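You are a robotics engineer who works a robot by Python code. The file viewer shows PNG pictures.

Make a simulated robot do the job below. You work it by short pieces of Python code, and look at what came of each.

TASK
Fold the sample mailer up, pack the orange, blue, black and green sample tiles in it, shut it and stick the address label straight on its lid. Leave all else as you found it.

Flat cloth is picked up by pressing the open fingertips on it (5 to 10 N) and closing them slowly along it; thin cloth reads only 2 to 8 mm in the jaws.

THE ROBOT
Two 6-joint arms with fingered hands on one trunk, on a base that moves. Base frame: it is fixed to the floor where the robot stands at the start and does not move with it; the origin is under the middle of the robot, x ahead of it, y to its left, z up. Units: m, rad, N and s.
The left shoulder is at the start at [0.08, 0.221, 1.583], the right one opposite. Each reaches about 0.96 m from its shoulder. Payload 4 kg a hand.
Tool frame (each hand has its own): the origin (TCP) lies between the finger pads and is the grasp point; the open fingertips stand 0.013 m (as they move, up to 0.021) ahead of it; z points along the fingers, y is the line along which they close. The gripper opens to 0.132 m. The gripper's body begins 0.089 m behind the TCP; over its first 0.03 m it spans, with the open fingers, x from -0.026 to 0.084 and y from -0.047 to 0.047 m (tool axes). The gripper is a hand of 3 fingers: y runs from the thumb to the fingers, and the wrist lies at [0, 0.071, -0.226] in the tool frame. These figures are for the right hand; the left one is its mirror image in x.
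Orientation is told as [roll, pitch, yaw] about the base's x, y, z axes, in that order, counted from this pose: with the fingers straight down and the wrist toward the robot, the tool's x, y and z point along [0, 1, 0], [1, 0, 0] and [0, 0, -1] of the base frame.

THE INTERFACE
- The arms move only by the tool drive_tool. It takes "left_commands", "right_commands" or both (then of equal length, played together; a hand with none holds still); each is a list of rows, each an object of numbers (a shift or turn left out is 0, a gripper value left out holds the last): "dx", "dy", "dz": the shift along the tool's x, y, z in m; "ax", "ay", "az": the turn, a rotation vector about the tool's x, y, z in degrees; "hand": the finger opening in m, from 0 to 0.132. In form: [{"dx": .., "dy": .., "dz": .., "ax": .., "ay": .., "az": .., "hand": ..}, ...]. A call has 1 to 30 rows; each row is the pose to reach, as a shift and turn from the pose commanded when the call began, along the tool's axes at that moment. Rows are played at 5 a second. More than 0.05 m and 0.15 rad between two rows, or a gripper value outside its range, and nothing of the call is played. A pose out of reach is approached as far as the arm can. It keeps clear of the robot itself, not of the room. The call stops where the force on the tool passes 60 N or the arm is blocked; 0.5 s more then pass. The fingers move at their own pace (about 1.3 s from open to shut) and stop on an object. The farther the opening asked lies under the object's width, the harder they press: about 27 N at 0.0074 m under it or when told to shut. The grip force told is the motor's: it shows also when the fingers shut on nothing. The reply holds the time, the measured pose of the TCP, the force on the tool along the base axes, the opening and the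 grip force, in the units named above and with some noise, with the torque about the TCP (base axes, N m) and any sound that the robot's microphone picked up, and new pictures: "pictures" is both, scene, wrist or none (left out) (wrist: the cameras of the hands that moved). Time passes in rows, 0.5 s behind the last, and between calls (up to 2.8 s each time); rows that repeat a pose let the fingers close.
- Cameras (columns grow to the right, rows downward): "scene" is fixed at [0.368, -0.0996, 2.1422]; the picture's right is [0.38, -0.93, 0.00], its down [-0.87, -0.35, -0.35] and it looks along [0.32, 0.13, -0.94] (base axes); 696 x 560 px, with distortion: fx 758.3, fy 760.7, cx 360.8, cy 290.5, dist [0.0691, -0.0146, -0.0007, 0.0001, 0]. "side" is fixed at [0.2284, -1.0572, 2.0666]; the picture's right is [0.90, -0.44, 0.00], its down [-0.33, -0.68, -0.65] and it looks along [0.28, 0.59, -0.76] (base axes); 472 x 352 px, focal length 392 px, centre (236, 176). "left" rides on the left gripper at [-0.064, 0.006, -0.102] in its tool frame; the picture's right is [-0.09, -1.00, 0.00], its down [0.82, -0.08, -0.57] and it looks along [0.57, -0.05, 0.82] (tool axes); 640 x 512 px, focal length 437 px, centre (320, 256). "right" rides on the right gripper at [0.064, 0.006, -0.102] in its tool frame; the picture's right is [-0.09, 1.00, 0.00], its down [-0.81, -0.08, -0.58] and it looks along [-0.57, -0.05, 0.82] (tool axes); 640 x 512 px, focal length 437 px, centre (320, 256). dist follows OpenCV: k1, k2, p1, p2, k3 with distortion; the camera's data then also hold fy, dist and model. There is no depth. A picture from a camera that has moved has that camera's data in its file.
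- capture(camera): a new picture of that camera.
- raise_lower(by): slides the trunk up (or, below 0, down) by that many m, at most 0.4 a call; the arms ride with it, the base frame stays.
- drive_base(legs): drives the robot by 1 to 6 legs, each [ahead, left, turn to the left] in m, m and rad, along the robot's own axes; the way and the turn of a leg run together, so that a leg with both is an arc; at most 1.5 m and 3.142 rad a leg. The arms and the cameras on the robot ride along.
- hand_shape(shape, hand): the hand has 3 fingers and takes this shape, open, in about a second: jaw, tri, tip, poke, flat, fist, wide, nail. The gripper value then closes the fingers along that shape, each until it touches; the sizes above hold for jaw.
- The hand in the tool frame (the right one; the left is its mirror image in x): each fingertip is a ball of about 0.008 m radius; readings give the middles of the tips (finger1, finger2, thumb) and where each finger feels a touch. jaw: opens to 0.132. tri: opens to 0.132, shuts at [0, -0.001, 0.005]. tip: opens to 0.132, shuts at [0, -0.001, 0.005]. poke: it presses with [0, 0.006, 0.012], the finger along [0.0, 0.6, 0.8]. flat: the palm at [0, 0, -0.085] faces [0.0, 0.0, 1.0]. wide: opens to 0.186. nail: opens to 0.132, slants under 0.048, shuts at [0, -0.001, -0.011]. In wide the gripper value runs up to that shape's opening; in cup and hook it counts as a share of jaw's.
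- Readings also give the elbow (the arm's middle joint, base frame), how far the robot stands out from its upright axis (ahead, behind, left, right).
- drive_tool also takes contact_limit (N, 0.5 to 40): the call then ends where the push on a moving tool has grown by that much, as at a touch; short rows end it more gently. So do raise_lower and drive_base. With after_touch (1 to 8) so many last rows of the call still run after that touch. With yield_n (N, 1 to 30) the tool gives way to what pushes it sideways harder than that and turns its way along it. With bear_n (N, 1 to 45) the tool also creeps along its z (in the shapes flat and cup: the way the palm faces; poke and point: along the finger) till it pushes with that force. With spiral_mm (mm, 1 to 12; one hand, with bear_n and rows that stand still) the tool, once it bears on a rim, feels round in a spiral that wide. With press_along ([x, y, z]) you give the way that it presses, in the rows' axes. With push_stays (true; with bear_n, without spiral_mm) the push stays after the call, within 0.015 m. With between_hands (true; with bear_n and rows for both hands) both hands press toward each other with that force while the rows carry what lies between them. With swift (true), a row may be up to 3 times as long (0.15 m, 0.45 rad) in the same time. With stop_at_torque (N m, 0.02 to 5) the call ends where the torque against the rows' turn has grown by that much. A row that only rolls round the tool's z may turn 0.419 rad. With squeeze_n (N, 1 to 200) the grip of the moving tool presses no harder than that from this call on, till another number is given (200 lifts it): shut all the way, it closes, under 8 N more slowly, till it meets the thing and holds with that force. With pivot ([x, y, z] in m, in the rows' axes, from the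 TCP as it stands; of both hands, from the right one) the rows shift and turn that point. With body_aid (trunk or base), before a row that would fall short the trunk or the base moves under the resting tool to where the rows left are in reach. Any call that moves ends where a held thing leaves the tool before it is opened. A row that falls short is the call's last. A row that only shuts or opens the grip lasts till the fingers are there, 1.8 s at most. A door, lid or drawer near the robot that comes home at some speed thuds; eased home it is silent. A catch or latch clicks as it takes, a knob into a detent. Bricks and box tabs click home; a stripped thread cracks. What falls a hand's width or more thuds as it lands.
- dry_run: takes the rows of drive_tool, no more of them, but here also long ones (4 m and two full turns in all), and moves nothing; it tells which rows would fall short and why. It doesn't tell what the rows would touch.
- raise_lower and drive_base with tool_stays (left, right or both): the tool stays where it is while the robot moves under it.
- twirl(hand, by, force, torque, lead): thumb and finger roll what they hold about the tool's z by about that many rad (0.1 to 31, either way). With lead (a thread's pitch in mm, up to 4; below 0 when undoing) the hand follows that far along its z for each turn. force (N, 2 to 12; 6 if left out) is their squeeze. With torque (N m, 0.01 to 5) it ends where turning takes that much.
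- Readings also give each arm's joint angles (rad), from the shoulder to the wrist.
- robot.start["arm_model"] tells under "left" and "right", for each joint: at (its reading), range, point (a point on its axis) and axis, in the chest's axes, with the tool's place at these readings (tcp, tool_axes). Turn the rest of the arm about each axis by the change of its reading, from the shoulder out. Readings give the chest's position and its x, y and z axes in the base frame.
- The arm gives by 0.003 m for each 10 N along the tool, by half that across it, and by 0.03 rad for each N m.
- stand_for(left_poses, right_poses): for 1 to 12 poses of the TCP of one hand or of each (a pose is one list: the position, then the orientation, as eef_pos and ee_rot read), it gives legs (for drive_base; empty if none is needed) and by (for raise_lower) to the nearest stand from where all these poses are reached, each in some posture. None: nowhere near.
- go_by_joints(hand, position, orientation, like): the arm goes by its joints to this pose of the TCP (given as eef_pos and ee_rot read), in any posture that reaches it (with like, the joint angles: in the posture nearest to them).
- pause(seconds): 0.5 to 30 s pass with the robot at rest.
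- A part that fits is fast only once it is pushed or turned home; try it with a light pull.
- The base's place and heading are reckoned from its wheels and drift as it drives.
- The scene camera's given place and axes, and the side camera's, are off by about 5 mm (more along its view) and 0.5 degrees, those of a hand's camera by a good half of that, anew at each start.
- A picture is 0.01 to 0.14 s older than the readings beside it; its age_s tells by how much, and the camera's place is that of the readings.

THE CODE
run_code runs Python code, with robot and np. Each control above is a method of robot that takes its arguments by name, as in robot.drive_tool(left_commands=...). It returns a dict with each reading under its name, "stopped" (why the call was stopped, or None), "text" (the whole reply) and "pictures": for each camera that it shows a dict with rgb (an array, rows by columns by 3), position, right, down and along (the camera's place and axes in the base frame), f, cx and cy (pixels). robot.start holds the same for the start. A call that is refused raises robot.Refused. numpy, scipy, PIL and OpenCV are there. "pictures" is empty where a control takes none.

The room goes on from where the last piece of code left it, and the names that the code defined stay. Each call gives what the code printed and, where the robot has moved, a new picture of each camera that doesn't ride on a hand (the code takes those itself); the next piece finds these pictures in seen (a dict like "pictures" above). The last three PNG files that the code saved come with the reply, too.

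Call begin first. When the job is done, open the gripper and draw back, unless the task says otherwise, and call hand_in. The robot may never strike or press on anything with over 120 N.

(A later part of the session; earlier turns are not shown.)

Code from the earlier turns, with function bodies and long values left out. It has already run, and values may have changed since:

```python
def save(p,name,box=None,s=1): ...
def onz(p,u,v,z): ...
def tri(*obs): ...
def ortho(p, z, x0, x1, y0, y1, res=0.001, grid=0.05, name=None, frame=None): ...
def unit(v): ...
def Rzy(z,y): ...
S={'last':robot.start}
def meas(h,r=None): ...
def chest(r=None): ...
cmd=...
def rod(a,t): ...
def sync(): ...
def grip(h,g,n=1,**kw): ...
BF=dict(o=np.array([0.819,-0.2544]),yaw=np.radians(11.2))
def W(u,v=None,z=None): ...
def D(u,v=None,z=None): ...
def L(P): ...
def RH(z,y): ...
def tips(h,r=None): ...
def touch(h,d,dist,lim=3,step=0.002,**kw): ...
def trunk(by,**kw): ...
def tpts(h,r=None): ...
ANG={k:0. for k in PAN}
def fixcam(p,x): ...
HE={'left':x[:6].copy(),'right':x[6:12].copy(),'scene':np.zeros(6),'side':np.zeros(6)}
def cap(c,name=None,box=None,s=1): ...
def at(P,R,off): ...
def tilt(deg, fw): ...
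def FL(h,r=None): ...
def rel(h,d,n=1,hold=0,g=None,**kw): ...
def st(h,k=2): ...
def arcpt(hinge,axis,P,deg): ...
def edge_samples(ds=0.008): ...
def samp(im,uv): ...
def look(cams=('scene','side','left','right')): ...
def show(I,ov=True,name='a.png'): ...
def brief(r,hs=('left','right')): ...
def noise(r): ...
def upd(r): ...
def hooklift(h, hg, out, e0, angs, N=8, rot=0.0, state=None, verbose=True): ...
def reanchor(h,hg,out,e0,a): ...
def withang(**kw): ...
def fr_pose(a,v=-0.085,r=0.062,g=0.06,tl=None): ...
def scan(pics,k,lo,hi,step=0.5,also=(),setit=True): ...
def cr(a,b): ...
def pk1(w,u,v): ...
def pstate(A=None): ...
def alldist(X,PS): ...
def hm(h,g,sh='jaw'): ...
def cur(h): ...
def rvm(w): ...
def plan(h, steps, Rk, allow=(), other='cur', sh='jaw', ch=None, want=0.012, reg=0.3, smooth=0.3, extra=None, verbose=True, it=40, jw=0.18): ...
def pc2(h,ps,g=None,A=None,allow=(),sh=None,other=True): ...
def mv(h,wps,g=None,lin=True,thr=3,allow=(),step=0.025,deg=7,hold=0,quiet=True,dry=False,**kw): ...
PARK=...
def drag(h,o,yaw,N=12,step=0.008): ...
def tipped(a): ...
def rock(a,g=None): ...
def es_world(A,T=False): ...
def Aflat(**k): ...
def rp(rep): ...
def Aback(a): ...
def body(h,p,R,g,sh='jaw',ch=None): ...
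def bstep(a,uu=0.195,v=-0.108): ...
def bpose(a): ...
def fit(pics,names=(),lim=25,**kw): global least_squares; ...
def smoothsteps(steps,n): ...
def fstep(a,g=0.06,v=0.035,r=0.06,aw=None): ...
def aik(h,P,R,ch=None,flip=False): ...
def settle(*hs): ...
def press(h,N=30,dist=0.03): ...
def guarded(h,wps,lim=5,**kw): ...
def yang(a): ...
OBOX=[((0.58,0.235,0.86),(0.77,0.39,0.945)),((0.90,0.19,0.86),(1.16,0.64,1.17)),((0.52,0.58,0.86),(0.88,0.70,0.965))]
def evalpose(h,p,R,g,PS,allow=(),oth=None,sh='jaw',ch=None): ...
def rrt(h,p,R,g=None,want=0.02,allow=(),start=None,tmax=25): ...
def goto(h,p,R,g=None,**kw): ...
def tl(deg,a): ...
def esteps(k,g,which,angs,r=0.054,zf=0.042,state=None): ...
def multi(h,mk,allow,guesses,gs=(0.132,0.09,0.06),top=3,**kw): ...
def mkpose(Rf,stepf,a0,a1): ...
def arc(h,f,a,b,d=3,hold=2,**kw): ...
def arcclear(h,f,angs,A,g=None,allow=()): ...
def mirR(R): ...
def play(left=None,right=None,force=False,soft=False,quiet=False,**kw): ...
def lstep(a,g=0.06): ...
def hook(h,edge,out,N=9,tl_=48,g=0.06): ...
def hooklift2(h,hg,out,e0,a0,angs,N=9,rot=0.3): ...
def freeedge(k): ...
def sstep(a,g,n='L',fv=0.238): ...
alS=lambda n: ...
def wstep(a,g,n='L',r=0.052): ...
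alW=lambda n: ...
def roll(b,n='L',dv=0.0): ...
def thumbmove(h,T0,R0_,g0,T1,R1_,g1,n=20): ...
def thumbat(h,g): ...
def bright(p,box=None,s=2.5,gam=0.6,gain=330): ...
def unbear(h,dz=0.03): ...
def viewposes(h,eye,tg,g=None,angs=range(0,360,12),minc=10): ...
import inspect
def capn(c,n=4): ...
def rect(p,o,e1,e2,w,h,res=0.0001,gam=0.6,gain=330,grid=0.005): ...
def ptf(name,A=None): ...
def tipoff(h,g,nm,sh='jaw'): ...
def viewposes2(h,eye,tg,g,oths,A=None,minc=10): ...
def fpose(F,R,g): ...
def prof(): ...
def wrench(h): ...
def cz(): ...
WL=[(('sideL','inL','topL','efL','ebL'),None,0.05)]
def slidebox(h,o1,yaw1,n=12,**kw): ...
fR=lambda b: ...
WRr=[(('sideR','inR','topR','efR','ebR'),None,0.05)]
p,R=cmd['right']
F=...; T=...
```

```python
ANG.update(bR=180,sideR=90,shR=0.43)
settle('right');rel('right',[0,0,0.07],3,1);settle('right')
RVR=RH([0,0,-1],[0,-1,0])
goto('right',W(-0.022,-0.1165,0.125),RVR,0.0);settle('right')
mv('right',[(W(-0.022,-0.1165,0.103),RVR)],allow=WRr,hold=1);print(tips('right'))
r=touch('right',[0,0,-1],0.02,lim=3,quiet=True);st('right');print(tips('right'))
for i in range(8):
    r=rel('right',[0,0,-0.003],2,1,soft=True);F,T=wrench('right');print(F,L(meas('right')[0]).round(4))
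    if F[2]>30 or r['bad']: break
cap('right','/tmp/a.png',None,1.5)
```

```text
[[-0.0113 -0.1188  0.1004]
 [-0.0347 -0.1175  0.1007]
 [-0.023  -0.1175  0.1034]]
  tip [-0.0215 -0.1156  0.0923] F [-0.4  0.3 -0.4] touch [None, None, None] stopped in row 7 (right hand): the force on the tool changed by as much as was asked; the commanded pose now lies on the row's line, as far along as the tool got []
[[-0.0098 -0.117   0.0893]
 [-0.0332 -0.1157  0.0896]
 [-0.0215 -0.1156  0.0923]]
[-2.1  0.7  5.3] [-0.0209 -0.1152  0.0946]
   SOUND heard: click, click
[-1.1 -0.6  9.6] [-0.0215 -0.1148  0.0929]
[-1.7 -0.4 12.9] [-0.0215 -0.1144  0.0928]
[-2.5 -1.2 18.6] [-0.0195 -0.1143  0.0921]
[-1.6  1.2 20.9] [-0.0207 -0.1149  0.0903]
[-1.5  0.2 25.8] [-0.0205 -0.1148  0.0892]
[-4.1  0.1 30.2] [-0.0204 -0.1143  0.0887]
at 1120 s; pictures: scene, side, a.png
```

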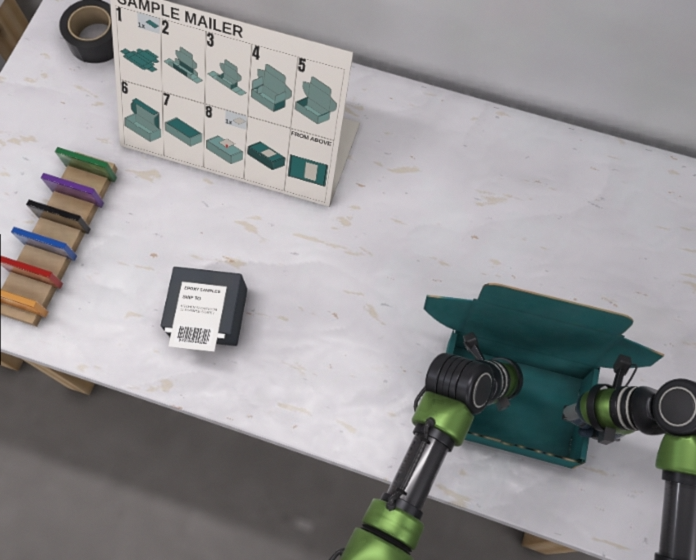

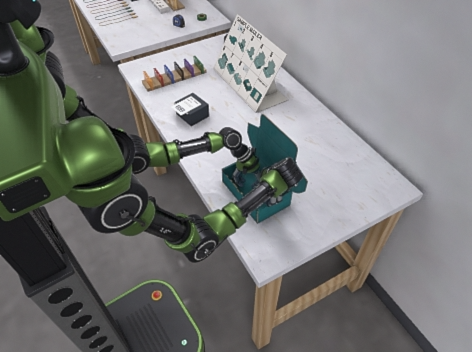

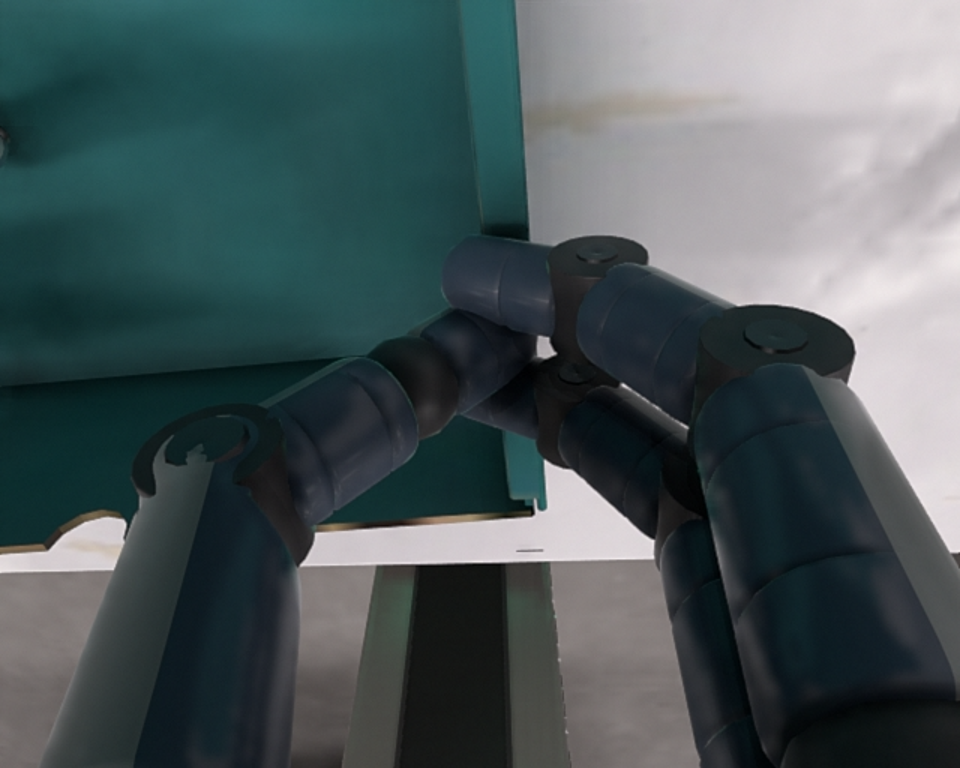

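```python
rel('right',[0,0,0.035],7,1,soft=True);settle('right');rel('right',[-0.02,0,0.03],2,1);settle('right')
ANG['shR']=0.5
unbear('left',0.03);mv('left',[(cmd['left'][0]+D(-0.015,0,0.1),cmd['left'][1])]);settle('left')
goto('right',*PARK['right'])
I=look();fit([I['scene'],I['side'],I['left']],['back','front']);show(I,name='/tmp/a.png')
```

```text
fit n [147, 250, 34] med 0.5 o [ 0.7116 -0.2371] yaw 8.03 {'back': (87.8, np.int64(9)), 'front': (85.2, np.int64(67))}
at 1136 s; pictures: scene, side, a.png
```

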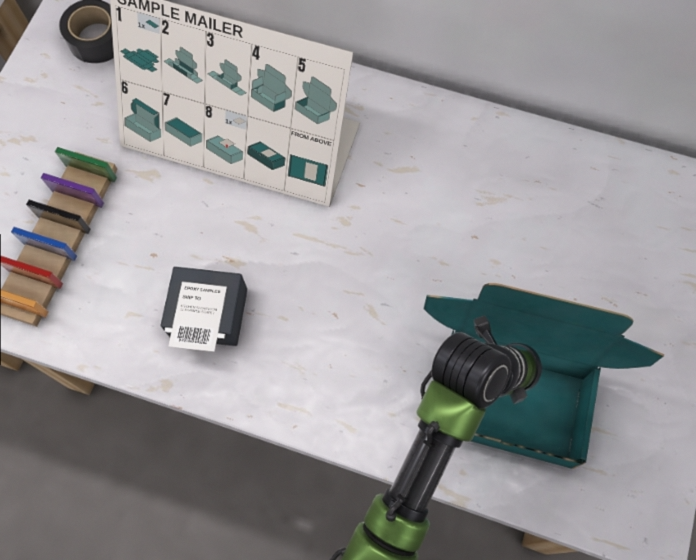

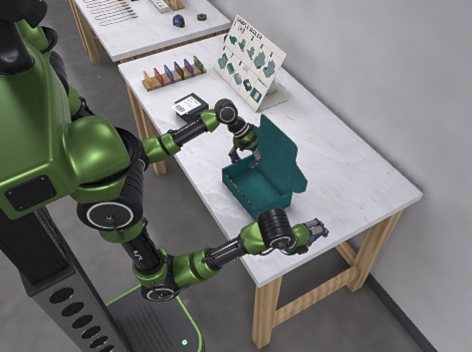

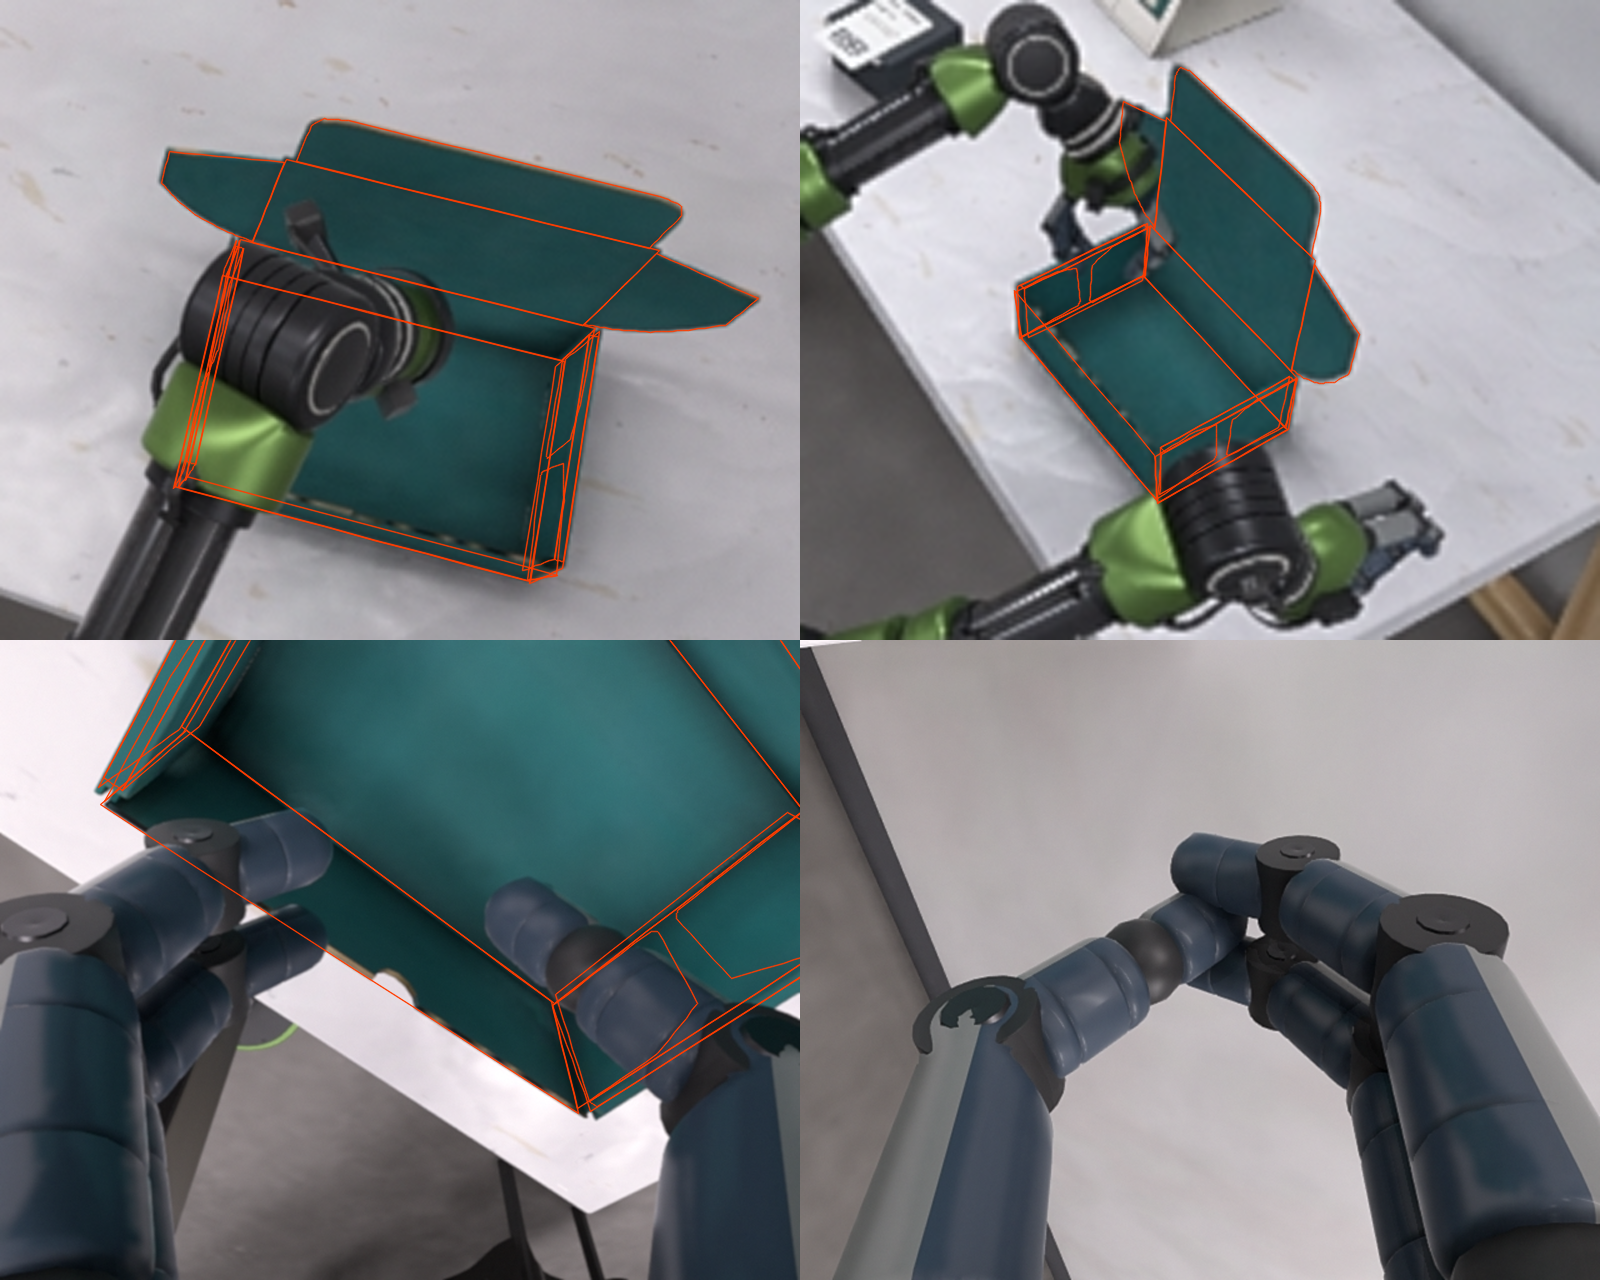

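```python
ANG['front']=88
RV=RH([0,0,-1],[0,1,0])
goto('left',W(-0.022,0.1175,0.115),RV,0.04)
mv('left',[(W(-0.022,0.1175,0.045),RV)],allow=WL,hold=1);settle('left')
grip('left',0.0,3,quiet=True,squeeze_n=22);st('left');settle('left')
slidebox('left',(0.705,-0.035),np.radians(-1),n=22);st('left')
grip('left',0.04,2,quiet=True,squeeze_n=200);settle('left');rel('left',[0,0,0.07],3,1);settle('left')
I=look(('scene','side','left'));fit(list(I.values()),['back']);show(I,name='/tmp/a.png')
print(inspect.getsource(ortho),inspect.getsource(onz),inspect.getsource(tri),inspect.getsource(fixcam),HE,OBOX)
save(I['scene'],'/tmp/b.png',(0,130,280,380),4.5)
```

```text
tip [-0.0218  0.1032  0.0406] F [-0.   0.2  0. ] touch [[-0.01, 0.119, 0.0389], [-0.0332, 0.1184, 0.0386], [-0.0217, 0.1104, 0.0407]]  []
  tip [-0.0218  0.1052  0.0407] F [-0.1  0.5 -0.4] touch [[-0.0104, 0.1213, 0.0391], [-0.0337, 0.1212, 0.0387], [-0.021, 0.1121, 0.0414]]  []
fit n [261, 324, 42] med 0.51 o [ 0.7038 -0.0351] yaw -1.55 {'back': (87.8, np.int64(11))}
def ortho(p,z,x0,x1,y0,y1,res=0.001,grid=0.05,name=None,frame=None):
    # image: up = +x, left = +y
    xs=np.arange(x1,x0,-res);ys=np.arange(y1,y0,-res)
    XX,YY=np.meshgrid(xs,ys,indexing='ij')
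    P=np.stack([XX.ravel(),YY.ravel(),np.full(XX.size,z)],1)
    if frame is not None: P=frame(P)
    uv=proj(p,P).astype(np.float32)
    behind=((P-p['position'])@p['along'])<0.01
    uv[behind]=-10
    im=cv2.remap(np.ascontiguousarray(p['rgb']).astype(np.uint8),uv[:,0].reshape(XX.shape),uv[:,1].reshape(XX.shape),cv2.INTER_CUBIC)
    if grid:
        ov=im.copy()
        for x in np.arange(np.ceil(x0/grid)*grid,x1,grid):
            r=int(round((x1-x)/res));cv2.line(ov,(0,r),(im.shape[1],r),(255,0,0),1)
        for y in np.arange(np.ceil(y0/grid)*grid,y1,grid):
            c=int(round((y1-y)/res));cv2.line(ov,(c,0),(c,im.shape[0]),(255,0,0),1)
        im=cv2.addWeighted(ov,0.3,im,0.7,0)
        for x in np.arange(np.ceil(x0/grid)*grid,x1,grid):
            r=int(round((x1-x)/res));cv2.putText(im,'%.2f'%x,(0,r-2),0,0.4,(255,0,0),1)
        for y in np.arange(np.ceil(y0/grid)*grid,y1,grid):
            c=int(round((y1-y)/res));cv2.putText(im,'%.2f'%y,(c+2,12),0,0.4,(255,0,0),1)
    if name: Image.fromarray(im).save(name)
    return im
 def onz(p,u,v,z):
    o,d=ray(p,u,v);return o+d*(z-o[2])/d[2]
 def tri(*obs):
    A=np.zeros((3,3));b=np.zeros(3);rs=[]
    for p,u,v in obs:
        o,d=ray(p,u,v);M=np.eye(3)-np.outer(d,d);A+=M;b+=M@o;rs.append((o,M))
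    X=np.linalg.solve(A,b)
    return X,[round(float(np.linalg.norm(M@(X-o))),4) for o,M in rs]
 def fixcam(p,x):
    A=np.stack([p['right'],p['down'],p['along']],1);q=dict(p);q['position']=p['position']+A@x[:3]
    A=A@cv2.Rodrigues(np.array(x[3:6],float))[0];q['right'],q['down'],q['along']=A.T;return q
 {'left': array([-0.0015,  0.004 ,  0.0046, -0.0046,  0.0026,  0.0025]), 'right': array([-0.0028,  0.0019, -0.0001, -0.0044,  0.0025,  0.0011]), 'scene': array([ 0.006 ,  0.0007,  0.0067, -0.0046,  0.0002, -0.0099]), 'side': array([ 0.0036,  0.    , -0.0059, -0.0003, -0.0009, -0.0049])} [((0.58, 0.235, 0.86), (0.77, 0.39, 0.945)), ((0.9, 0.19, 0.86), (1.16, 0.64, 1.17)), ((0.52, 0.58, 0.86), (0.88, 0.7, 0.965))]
at 1153 s; pictures: scene, side, a.png, b.png
```

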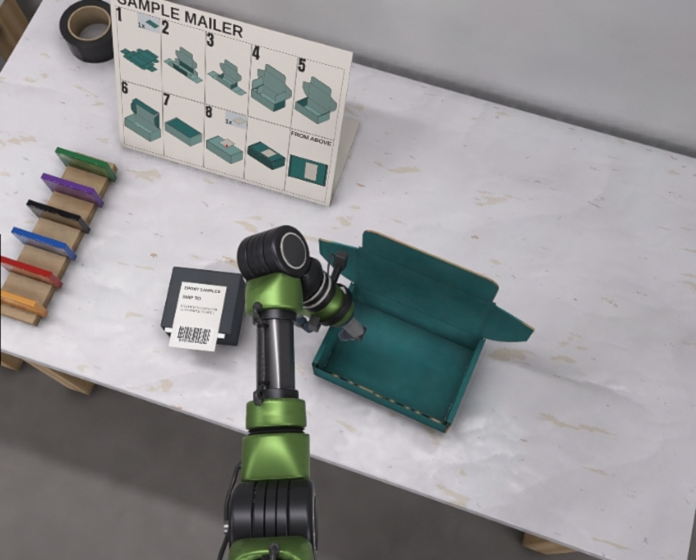

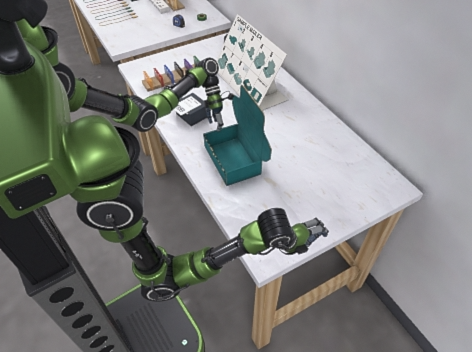

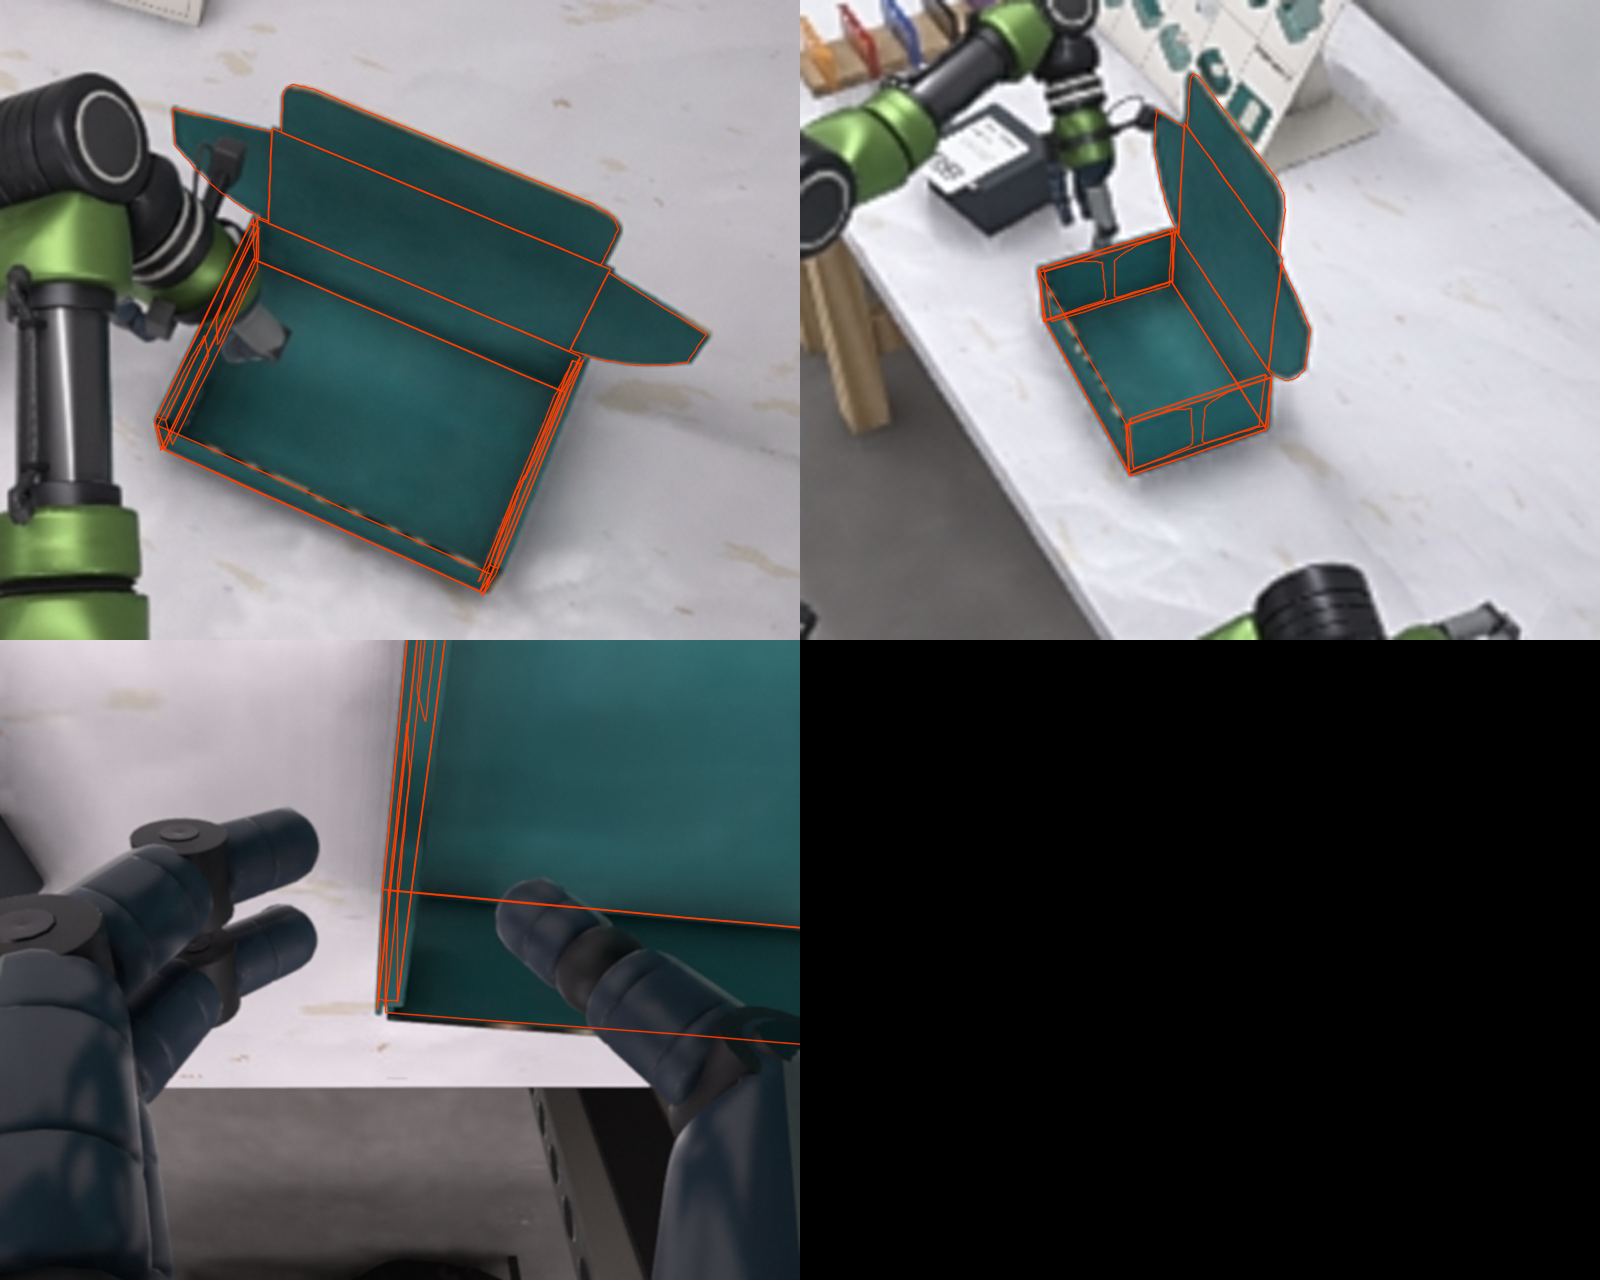

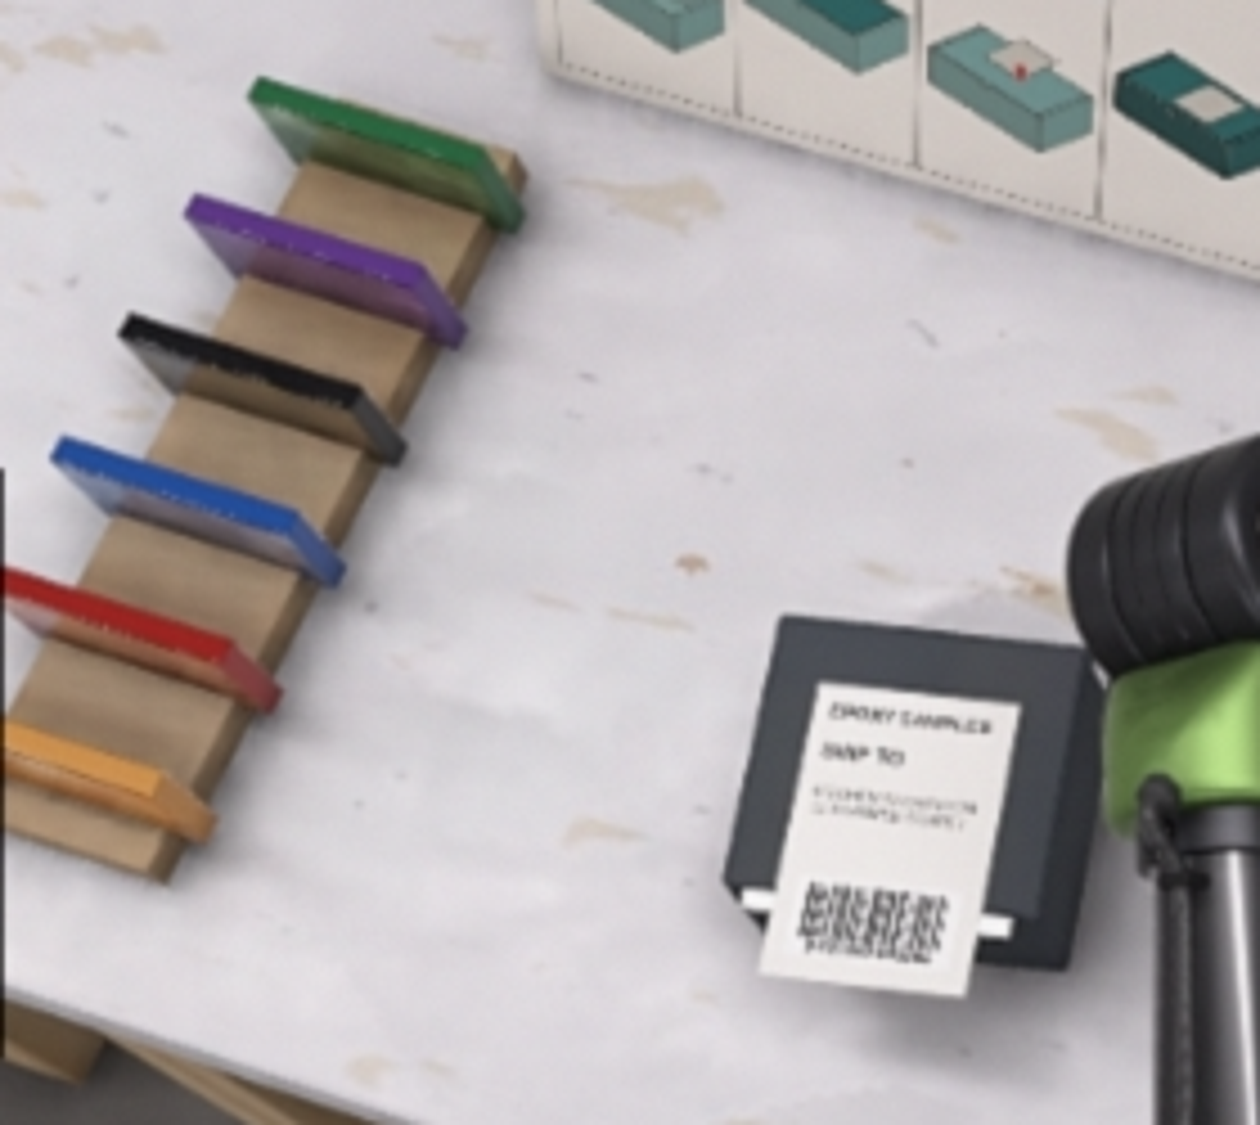

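```python
sc=I['scene'];sd=I['side']
def px(x,y): return (x/4.5-0.5+0,y/4.5-0.5+130)
for nme,(a,b,c) in dict(green=((250,97),(476,166),(513,232)),purple=((185,217),(410,285),(455,348)),black=((120,335),(350,405),(395,465)),blue=((52,455),(287,528),(335,587))).items():
    for zt in (0.93,0.94):
        A_=onz(sc,*px(*a),zt);B_=onz(sc,*px(*b),zt);print(nme,zt,A_.round(3),B_.round(3),round(np.linalg.norm(A_-B_),4),onz(sc,*px(*c),0.868).round(3))
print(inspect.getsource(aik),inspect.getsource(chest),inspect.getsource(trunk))
save(cap('side'),'/tmp/a.png',(130,40,240,140),10)
```

```text
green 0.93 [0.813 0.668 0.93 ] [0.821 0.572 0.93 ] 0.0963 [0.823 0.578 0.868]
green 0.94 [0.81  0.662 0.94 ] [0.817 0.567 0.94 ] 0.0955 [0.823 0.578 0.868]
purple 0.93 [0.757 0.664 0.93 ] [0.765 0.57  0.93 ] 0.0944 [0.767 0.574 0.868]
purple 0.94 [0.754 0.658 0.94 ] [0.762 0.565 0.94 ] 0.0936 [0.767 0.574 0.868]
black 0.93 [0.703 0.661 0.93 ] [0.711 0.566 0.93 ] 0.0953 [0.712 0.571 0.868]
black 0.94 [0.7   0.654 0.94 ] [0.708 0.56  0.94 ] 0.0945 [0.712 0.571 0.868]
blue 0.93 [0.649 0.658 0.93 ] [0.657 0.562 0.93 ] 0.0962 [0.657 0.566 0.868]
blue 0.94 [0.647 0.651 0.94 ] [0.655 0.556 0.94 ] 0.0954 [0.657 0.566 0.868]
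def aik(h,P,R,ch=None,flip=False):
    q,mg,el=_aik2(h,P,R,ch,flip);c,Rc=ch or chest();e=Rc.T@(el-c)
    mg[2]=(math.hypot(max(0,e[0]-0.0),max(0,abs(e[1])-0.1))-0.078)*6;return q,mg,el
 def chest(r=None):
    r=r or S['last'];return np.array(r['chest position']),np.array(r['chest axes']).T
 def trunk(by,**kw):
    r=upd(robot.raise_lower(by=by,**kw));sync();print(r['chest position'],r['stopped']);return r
at 1153 s; pictures: a.png
```

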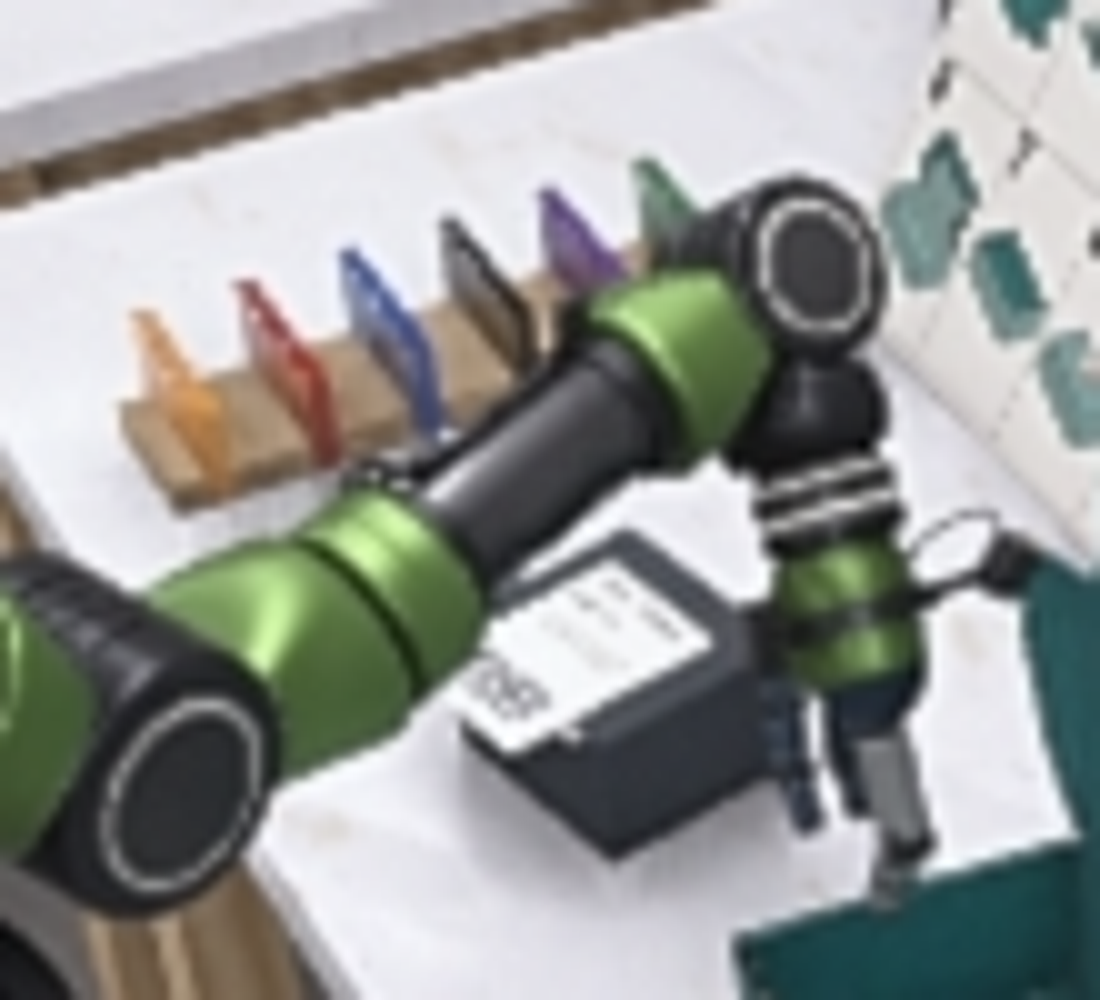

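```python
def chat(x,y,hd,z): 
    Rc=rod([0,0,1],hd);return (np.array([x,y,z])+Rc@[0.005,0,0],Rc)
nT=np.array([np.cos(np.radians(4.5)),np.sin(np.radians(4.5)),0])
Rg=Rzy([0,0,-1],-nT)
poses_l=[(np.array([x,0.61,z]),Rg) for x in (0.546,0.822) for z in (0.912,1.02)]
Rpl=RH([0,0,-1],[0,-1,0]);poses_r=[(W(-0.012,0,z),Rpl) for z in (0.015,0.14)]
for bx in (0.1,0.15):
  for by in (0.2,0.27,0.33):
    for z in (1.40,1.48):
        ch=chat(bx,by,0,z)
        print(bx,by,z,[ (round(aik('left',p,R,ch)[1].min(),2),int(aik('left',p,R,ch)[1].argmin())) for p,R in poses_l],[(round(aik('right',p,R,ch)[1].min(),2),int(aik('right',p,R,ch)[1].argmin())) for p,R in poses_r])
```

```text
0.1 0.2 1.4 [(np.float64(0.29), 6), (np.float64(0.2), 6), (np.float64(0.13), 6), (np.float64(0.08), 6)] [(np.float64(0.19), 5), (np.float64(-0.05), 5)]
0.1 0.2 1.48 [(np.float64(0.37), 6), (np.float64(0.27), 6), (np.float64(0.18), 6), (np.float64(0.11), 6)] [(np.float64(0.37), 5), (np.float64(0.09), 5)]
0.1 0.27 1.4 [(np.float64(0.12), 6), (np.float64(0.06), 6), (np.float64(-0.01), 6), (np.float64(-0.03), 6)] [(np.float64(0.12), 5), (np.float64(-0.12), 5)]
0.1 0.27 1.48 [(np.float64(0.17), 6), (np.float64(0.11), 6), (np.float64(0.02), 6), (np.float64(-0.02), 6)] [(np.float64(0.31), 5), (np.float64(0.03), 5)]
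0.1 0.33 1.4 [(np.float64(-0.05), 6), (np.float64(-0.07), 6), (np.float64(-0.12), 6), (np.float64(-0.13), 6)] [(np.float64(0.08), 5), (np.float64(-0.16), 5)]
0.1 0.33 1.48 [(np.float64(-0.03), 6), (np.float64(-0.06), 6), (np.float64(-0.12), 6), (np.float64(-0.13), 6)] [(np.float64(0.28), 5), (np.float64(-0.01), 5)]
0.15 0.2 1.4 [(np.float64(0.29), 2), (np.float64(0.2), 3), (np.float64(0.14), 6), (np.float64(0.09), 6)] [(np.float64(0.13), 5), (np.float64(-0.11), 5)]
0.15 0.2 1.48 [(np.float64(0.19), 2), (np.float64(0.34), 3), (np.float64(0.19), 6), (np.float64(0.12), 6)] [(np.float64(0.3), 5), (np.float64(0.04), 5)]
0.15 0.27 1.4 [(np.float64(0.14), 2), (np.float64(0.1), 3), (np.float64(0.0), 6), (np.float64(-0.02), 6)] [(np.float64(0.05), 5), (np.float64(-0.18), 5)]
0.15 0.27 1.48 [(np.float64(0.09), 2), (np.float64(0.17), 6), (np.float64(0.03), 6), (np.float64(-0.01), 6)] [(np.float64(0.23), 5), (np.float64(-0.04), 5)]
0.15 0.33 1.4 [(np.float64(-0.02), 6), (np.float64(-0.05), 6), (np.float64(-0.12), 6), (np.float64(-0.12), 6)] [(np.float64(0.0), 5), (np.float64(-0.23), 5)]
0.15 0.33 1.48 [(np.float64(0.01), 6), (np.float64(-0.02), 6), (np.float64(-0.11), 6), (np.float64(-0.12), 6)] [(np.float64(0.18), 5), (np.float64(-0.09), 5)]
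at 1153 s; pictures: none, as the robot has not moved
```

```python
ch=chat(0.12,0.15,0,1.50)
print([ (round(aik('left',p,R,ch)[1].min(),2),int(aik('left',p,R,ch)[1].argmin())) for p,R in poses_l],[(round(aik('right',p,R,ch)[1].min(),2),int(aik('right',p,R,ch)[1].argmin())) for p,R in poses_r])
res=[]
for x in (0.58,0.64,0.7):
  for y in (0.05,0.12,0.19):
    for z in (1.0,1.06):
      for az in (-90,-70,-50,-30,-10):
        for tl_ in (90,75,60):
          for sy in (1,-1):
            d=yang(az);zl=d*np.sin(np.radians(tl_))+np.array([0,0,-1])*np.cos(np.radians(tl_));n=unit(np.array([0,0,1.])-zl*zl[2])
            Rl=Rzy(zl,n*sy);c=np.array([x,y,z]);pl=c-zl*0.02
            for sr in (1,-1):
                Rr=Rzy(-n,Rl[:,0]*sr)
                ml=aik('left',pl,Rl,ch)[1].min();mr=aik('right',c,Rr,ch)[1].min()
                if min(ml,mr)>0.2:
                    o=body('left',pl,Rl,0.011,ch=ch)[:2];w=evalpose('right',c,Rr,0.115,pstate(),(),o,ch=ch)[1];w2=evalpose('left',pl,Rl,0.011,pstate(),(),None,ch=ch)[1]
                    res.append((round(min(ml,mr),2),x,y,z,az,tl_,sy,sr,w,w2))
res=[r_ for r_ in res if r_[9][0]>15]
res.sort(key=lambda t:-(min(t[0],0.45)+min(t[8][0],10)*0.03))
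for r_ in res[:25]: print(r_)
```

```text
[(np.float64(0.49), 2), (np.float64(0.41), 6), (np.float64(0.26), 3), (np.float64(0.22), 6)] [(np.float64(0.44), 5), (np.float64(0.17), 5)]
(np.float64(0.45), 0.58, 0.12, 1.0, -30, 90, 1, -1, (24.0, 'other', 'f20'), (80.8, 'sideL', 'thtip'))
(np.float64(0.45), 0.58, 0.12, 1.0, -30, 75, 1, -1, (24.0, 'other', 'f20'), (85.9, 'sideL', 'thtip'))
(np.float64(0.51), 0.58, 0.19, 1.0, -10, 90, 1, -1, (24.0, 'other', 'f20'), (50.6, 'ob0', 'th2'))
(np.float64(0.46), 0.64, 0.05, 1.0, -30, 90, 1, -1, (24.0, 'other', 'f20'), (30.2, 'front', 'th1'))
(np.float64(0.5), 0.64, 0.12, 1.0, -30, 90, 1, -1, (24.0, 'other', 'f20'), (53.4, 'sideL', 'th2'))
(np.float64(0.45), 0.64, 0.12, 1.0, -30, 75, 1, -1, (24.0, 'other', 'f20'), (59.0, 'sideL', 'thtip'))
(np.float64(0.45), 0.64, 0.12, 1.06, -30, 90, 1, -1, (24.0, 'other', 'f20'), (92.7, 'ob0', 'body'))
(np.float64(0.52), 0.64, 0.19, 1.0, -10, 90, 1, -1, (24.0, 'other', 'f20'), (26.8, 'ob0', 'th1'))
(np.float64(0.43), 0.58, 0.05, 1.0, -30, 90, 1, -1, (24.0, 'other', 'f20'), (68.8, 'front', 'thtip'))
(np.float64(0.43), 0.64, 0.12, 1.0, -10, 90, 1, -1, (24.0, 'other', 'f20'), (48.8, 'sideL', 'th2'))
(np.float64(0.42), 0.58, 0.12, 1.0, -10, 90, 1, -1, (24.0, 'other', 'f20'), (79.9, 'sideL', 'thtip'))
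(np.float64(0.42), 0.58, 0.12, 1.06, -30, 90, 1, -1, (24.0, 'other', 'f20'), (113.3, 'ob0', 'th1'))
(np.float64(0.42), 0.7, 0.19, 1.0, -10, 90, 1, -1, (24.0, 'other', 'f20'), (15.4, 'ob0', 'body'))
(np.float64(0.42), 0.7, 0.19, 1.06, -10, 90, 1, -1, (24.0, 'other', 'f20'), (69.5, 'ob0', 'th1'))
(np.float64(0.41), 0.64, 0.19, 1.0, -30, 75, 1, -1, (24.0, 'other', 'f20'), (21.0, 'ob0', 'th1'))
(np.float64(0.4), 0.64, 0.19, 1.0, -10, 75, 1, -1, (24.0, 'other', 'f20'), (35.7, 'ob0', 'th1'))
(np.float64(0.4), 0.7, 0.12, 1.0, -10, 90, 1, -1, (21.1, 'tuck', 'cam'), (38.2, 'sideL', 'th1'))
(np.float64(0.4), 0.7, 0.19, 1.0, -10, 75, 1, -1, (22.2, 'wingL', 'cam'), (34.2, 'ob0', 'th1'))
(np.float64(0.39), 0.64, 0.12, 1.0, -30, 60, 1, -1, (24.0, 'other', 'f20'), (63.8, 'sideL', 'thtip'))
(np.float64(0.39), 0.64, 0.19, 1.0, -30, 60, -1, 1, (28.3, 'other', 'f2tip'), (35.9, 'ob0', 'f12'))
(np.float64(0.39), 0.7, 0.05, 1.06, -30, 90, 1, -1, (15.5, 'tuck', 'cam'), (67.1, 'topL', 'th1'))
(np.float64(0.39), 0.7, 0.12, 1.0, -30, 90, 1, -1, (14.8, 'tuck', 'cam'), (29.0, 'ob0', 'body'))
(np.float64(0.39), 0.7, 0.12, 1.06, -30, 90, 1, -1, (23.0, 'tuck', 'cam'), (77.4, 'ob0', 'body'))
(np.float64(0.38), 0.64, 0.05, 1.0, -30, 75, 1, -1, (24.0, 'other', 'f20'), (41.2, 'front', 'th2'))
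(np.float64(0.38), 0.64, 0.19, 1.06, -10, 90, 1, -1, (24.0, 'other', 'f20'), (69.5, 'ob0', 'th1'))
at 1153 s; pictures: none, as the robot has not moved
```

```python
Rpk=PARK['left'][1]
goto('left',np.array([0.58,0.02,1.2]),Rpk,0.132)
goto('right',np.array([0.62,-0.52,1.2]),Rpk,0.132)
def drive_to(x,y,hd):
    x0,y0,h0=S['last']['robot x, y, heading'];legs=[]
    if abs(hd-h0)>0.003: legs.append([0,0,hd-h0])
    d=rod([0,0,1],-hd)@np.array([x-x0,y-y0,0]);legs.append([float(d[0]),float(d[1]),0])
    r=upd(robot.drive_base(legs=legs));sync();print(r['robot x, y, heading'],r['stopped'],r['chest position']);return r
print(meas('left')[0],meas('right')[0])
drive_to(0.11,0.15,0.0);trunk(0.02)
print(meas('left')[0],meas('right')[0])
```

```text
Traceback (most recent call last):
  File "code148", line 2, in <module>
    goto('left',np.array([0.58,0.02,1.2]),Rpk,0.132)
    ~~~~^^^^^^^^^^^^^^^^^^^^^^^^^^^^^^^^^^^^^^^^^^^^
  File "code65", line 67, in goto
    play(**{h:rrt(h,p,R,**kw)},quiet=True)
              ~~~^^^^^^^^^^^^
  File "code65", line 21, in rrt
    if c1<0.001 or e1[3].min()<0.02: raise Exception('goal bad %s %s'%(e1[1],e1[3].round(2)))
                                     ^^^^^^^^^^^^^^^^^^^^^^^^^^^^^^^^^^^^^^^^^^^^^^^^^^^^^^^^
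Exception: goal bad (178.6, 'table', 'arm') [ 1.65  1.16  0.59  0.09  2.72 -0.04  2.81]
at 1154 s; pictures: scene, side
```

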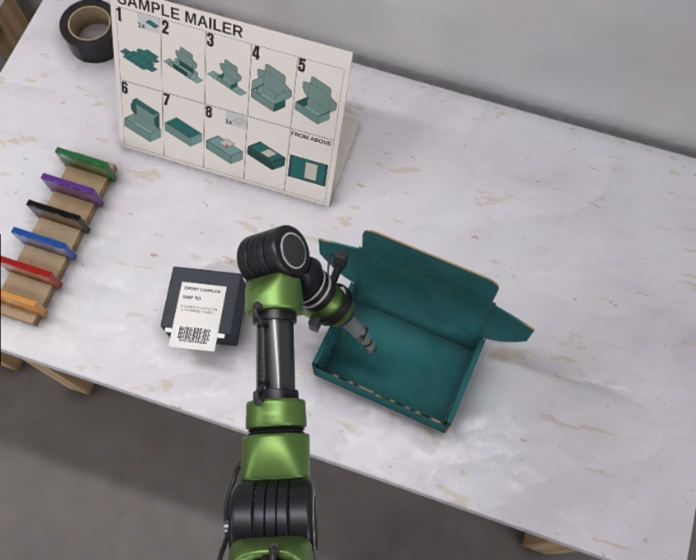

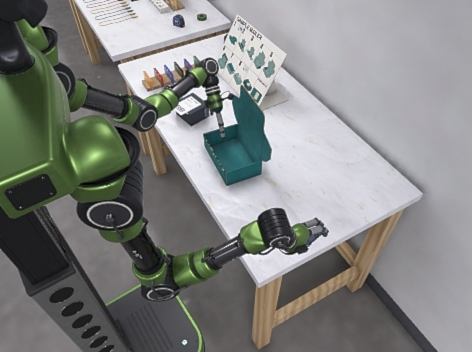

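```python
Rpk2=tilt(55,(1,0.1))
for h,p in (('left',np.array([0.63,0.05,1.08])),('right',np.array([0.66,-0.55,1.08]))):
    print(h,aik(h,p,Rpk)[1].round(2))
goto('left',np.array([0.63,0.05,1.08]),Rpk,0.132)
goto('right',np.array([0.66,-0.55,1.08]),Rpk,0.132)
def drive_to(x,y,hd):
    x0,y0,h0=S['last']['robot x, y, heading'];legs=[]
    if abs(hd-h0)>0.003: legs.append([0,0,hd-h0])
    d=rod([0,0,1],-hd)@np.array([x-x0,y-y0,0]);legs.append([float(d[0]),float(d[1]),0])
    r=upd(robot.drive_base(legs=legs));sync();print(r['robot x, y, heading'],r['stopped'],r['chest position']);return r
print(meas('left')[0],meas('right')[0],S['last']['left_elbow'],S['last']['right_elbow'])
```

```text
left [1.62 1.1  0.49 0.45 2.73 0.37 2.73]
right [1.6  0.92 0.19 0.27 2.77 0.39 2.82]
[0.6285 0.0505 1.0787] [ 0.6605 -0.5511  1.0806] [0.1588, -0.0936, 1.1084] [0.1628, -0.5317, 1.1088]
at 1165 s; pictures: scene, side
```

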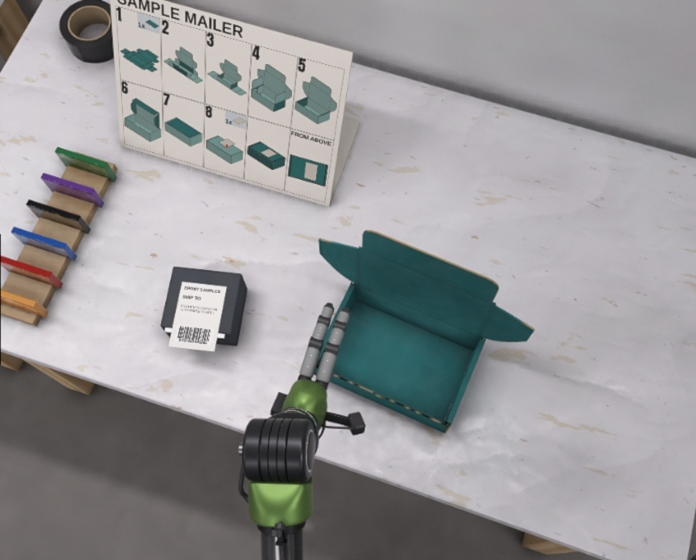

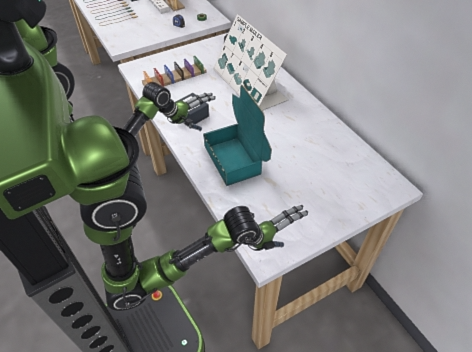

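```python
I=look(('scene','side'));fit(list(I.values()),['back']);BF0=dict(o=BF['o'].copy(),yaw=BF['yaw'])
drive_to(0.11,0.15,0.0);trunk(0.02)
print(meas('left')[0],meas('right')[0])
I=look();show(I,name='/tmp/a.png')
```

```text
fit n [226, 344] med 0.52 o [ 0.7035 -0.0379] yaw -1.27 {'back': (87.8, np.int64(11))}
[0.1063, 0.1575, 0.027] None [0.1087, 0.1628, 1.4828]
[0.1097, 0.1579, 1.4993] None
[0.6816 0.4659 1.0996] [ 0.6287 -0.1322  1.0997]
at 1170 s; pictures: scene, side, a.png
```

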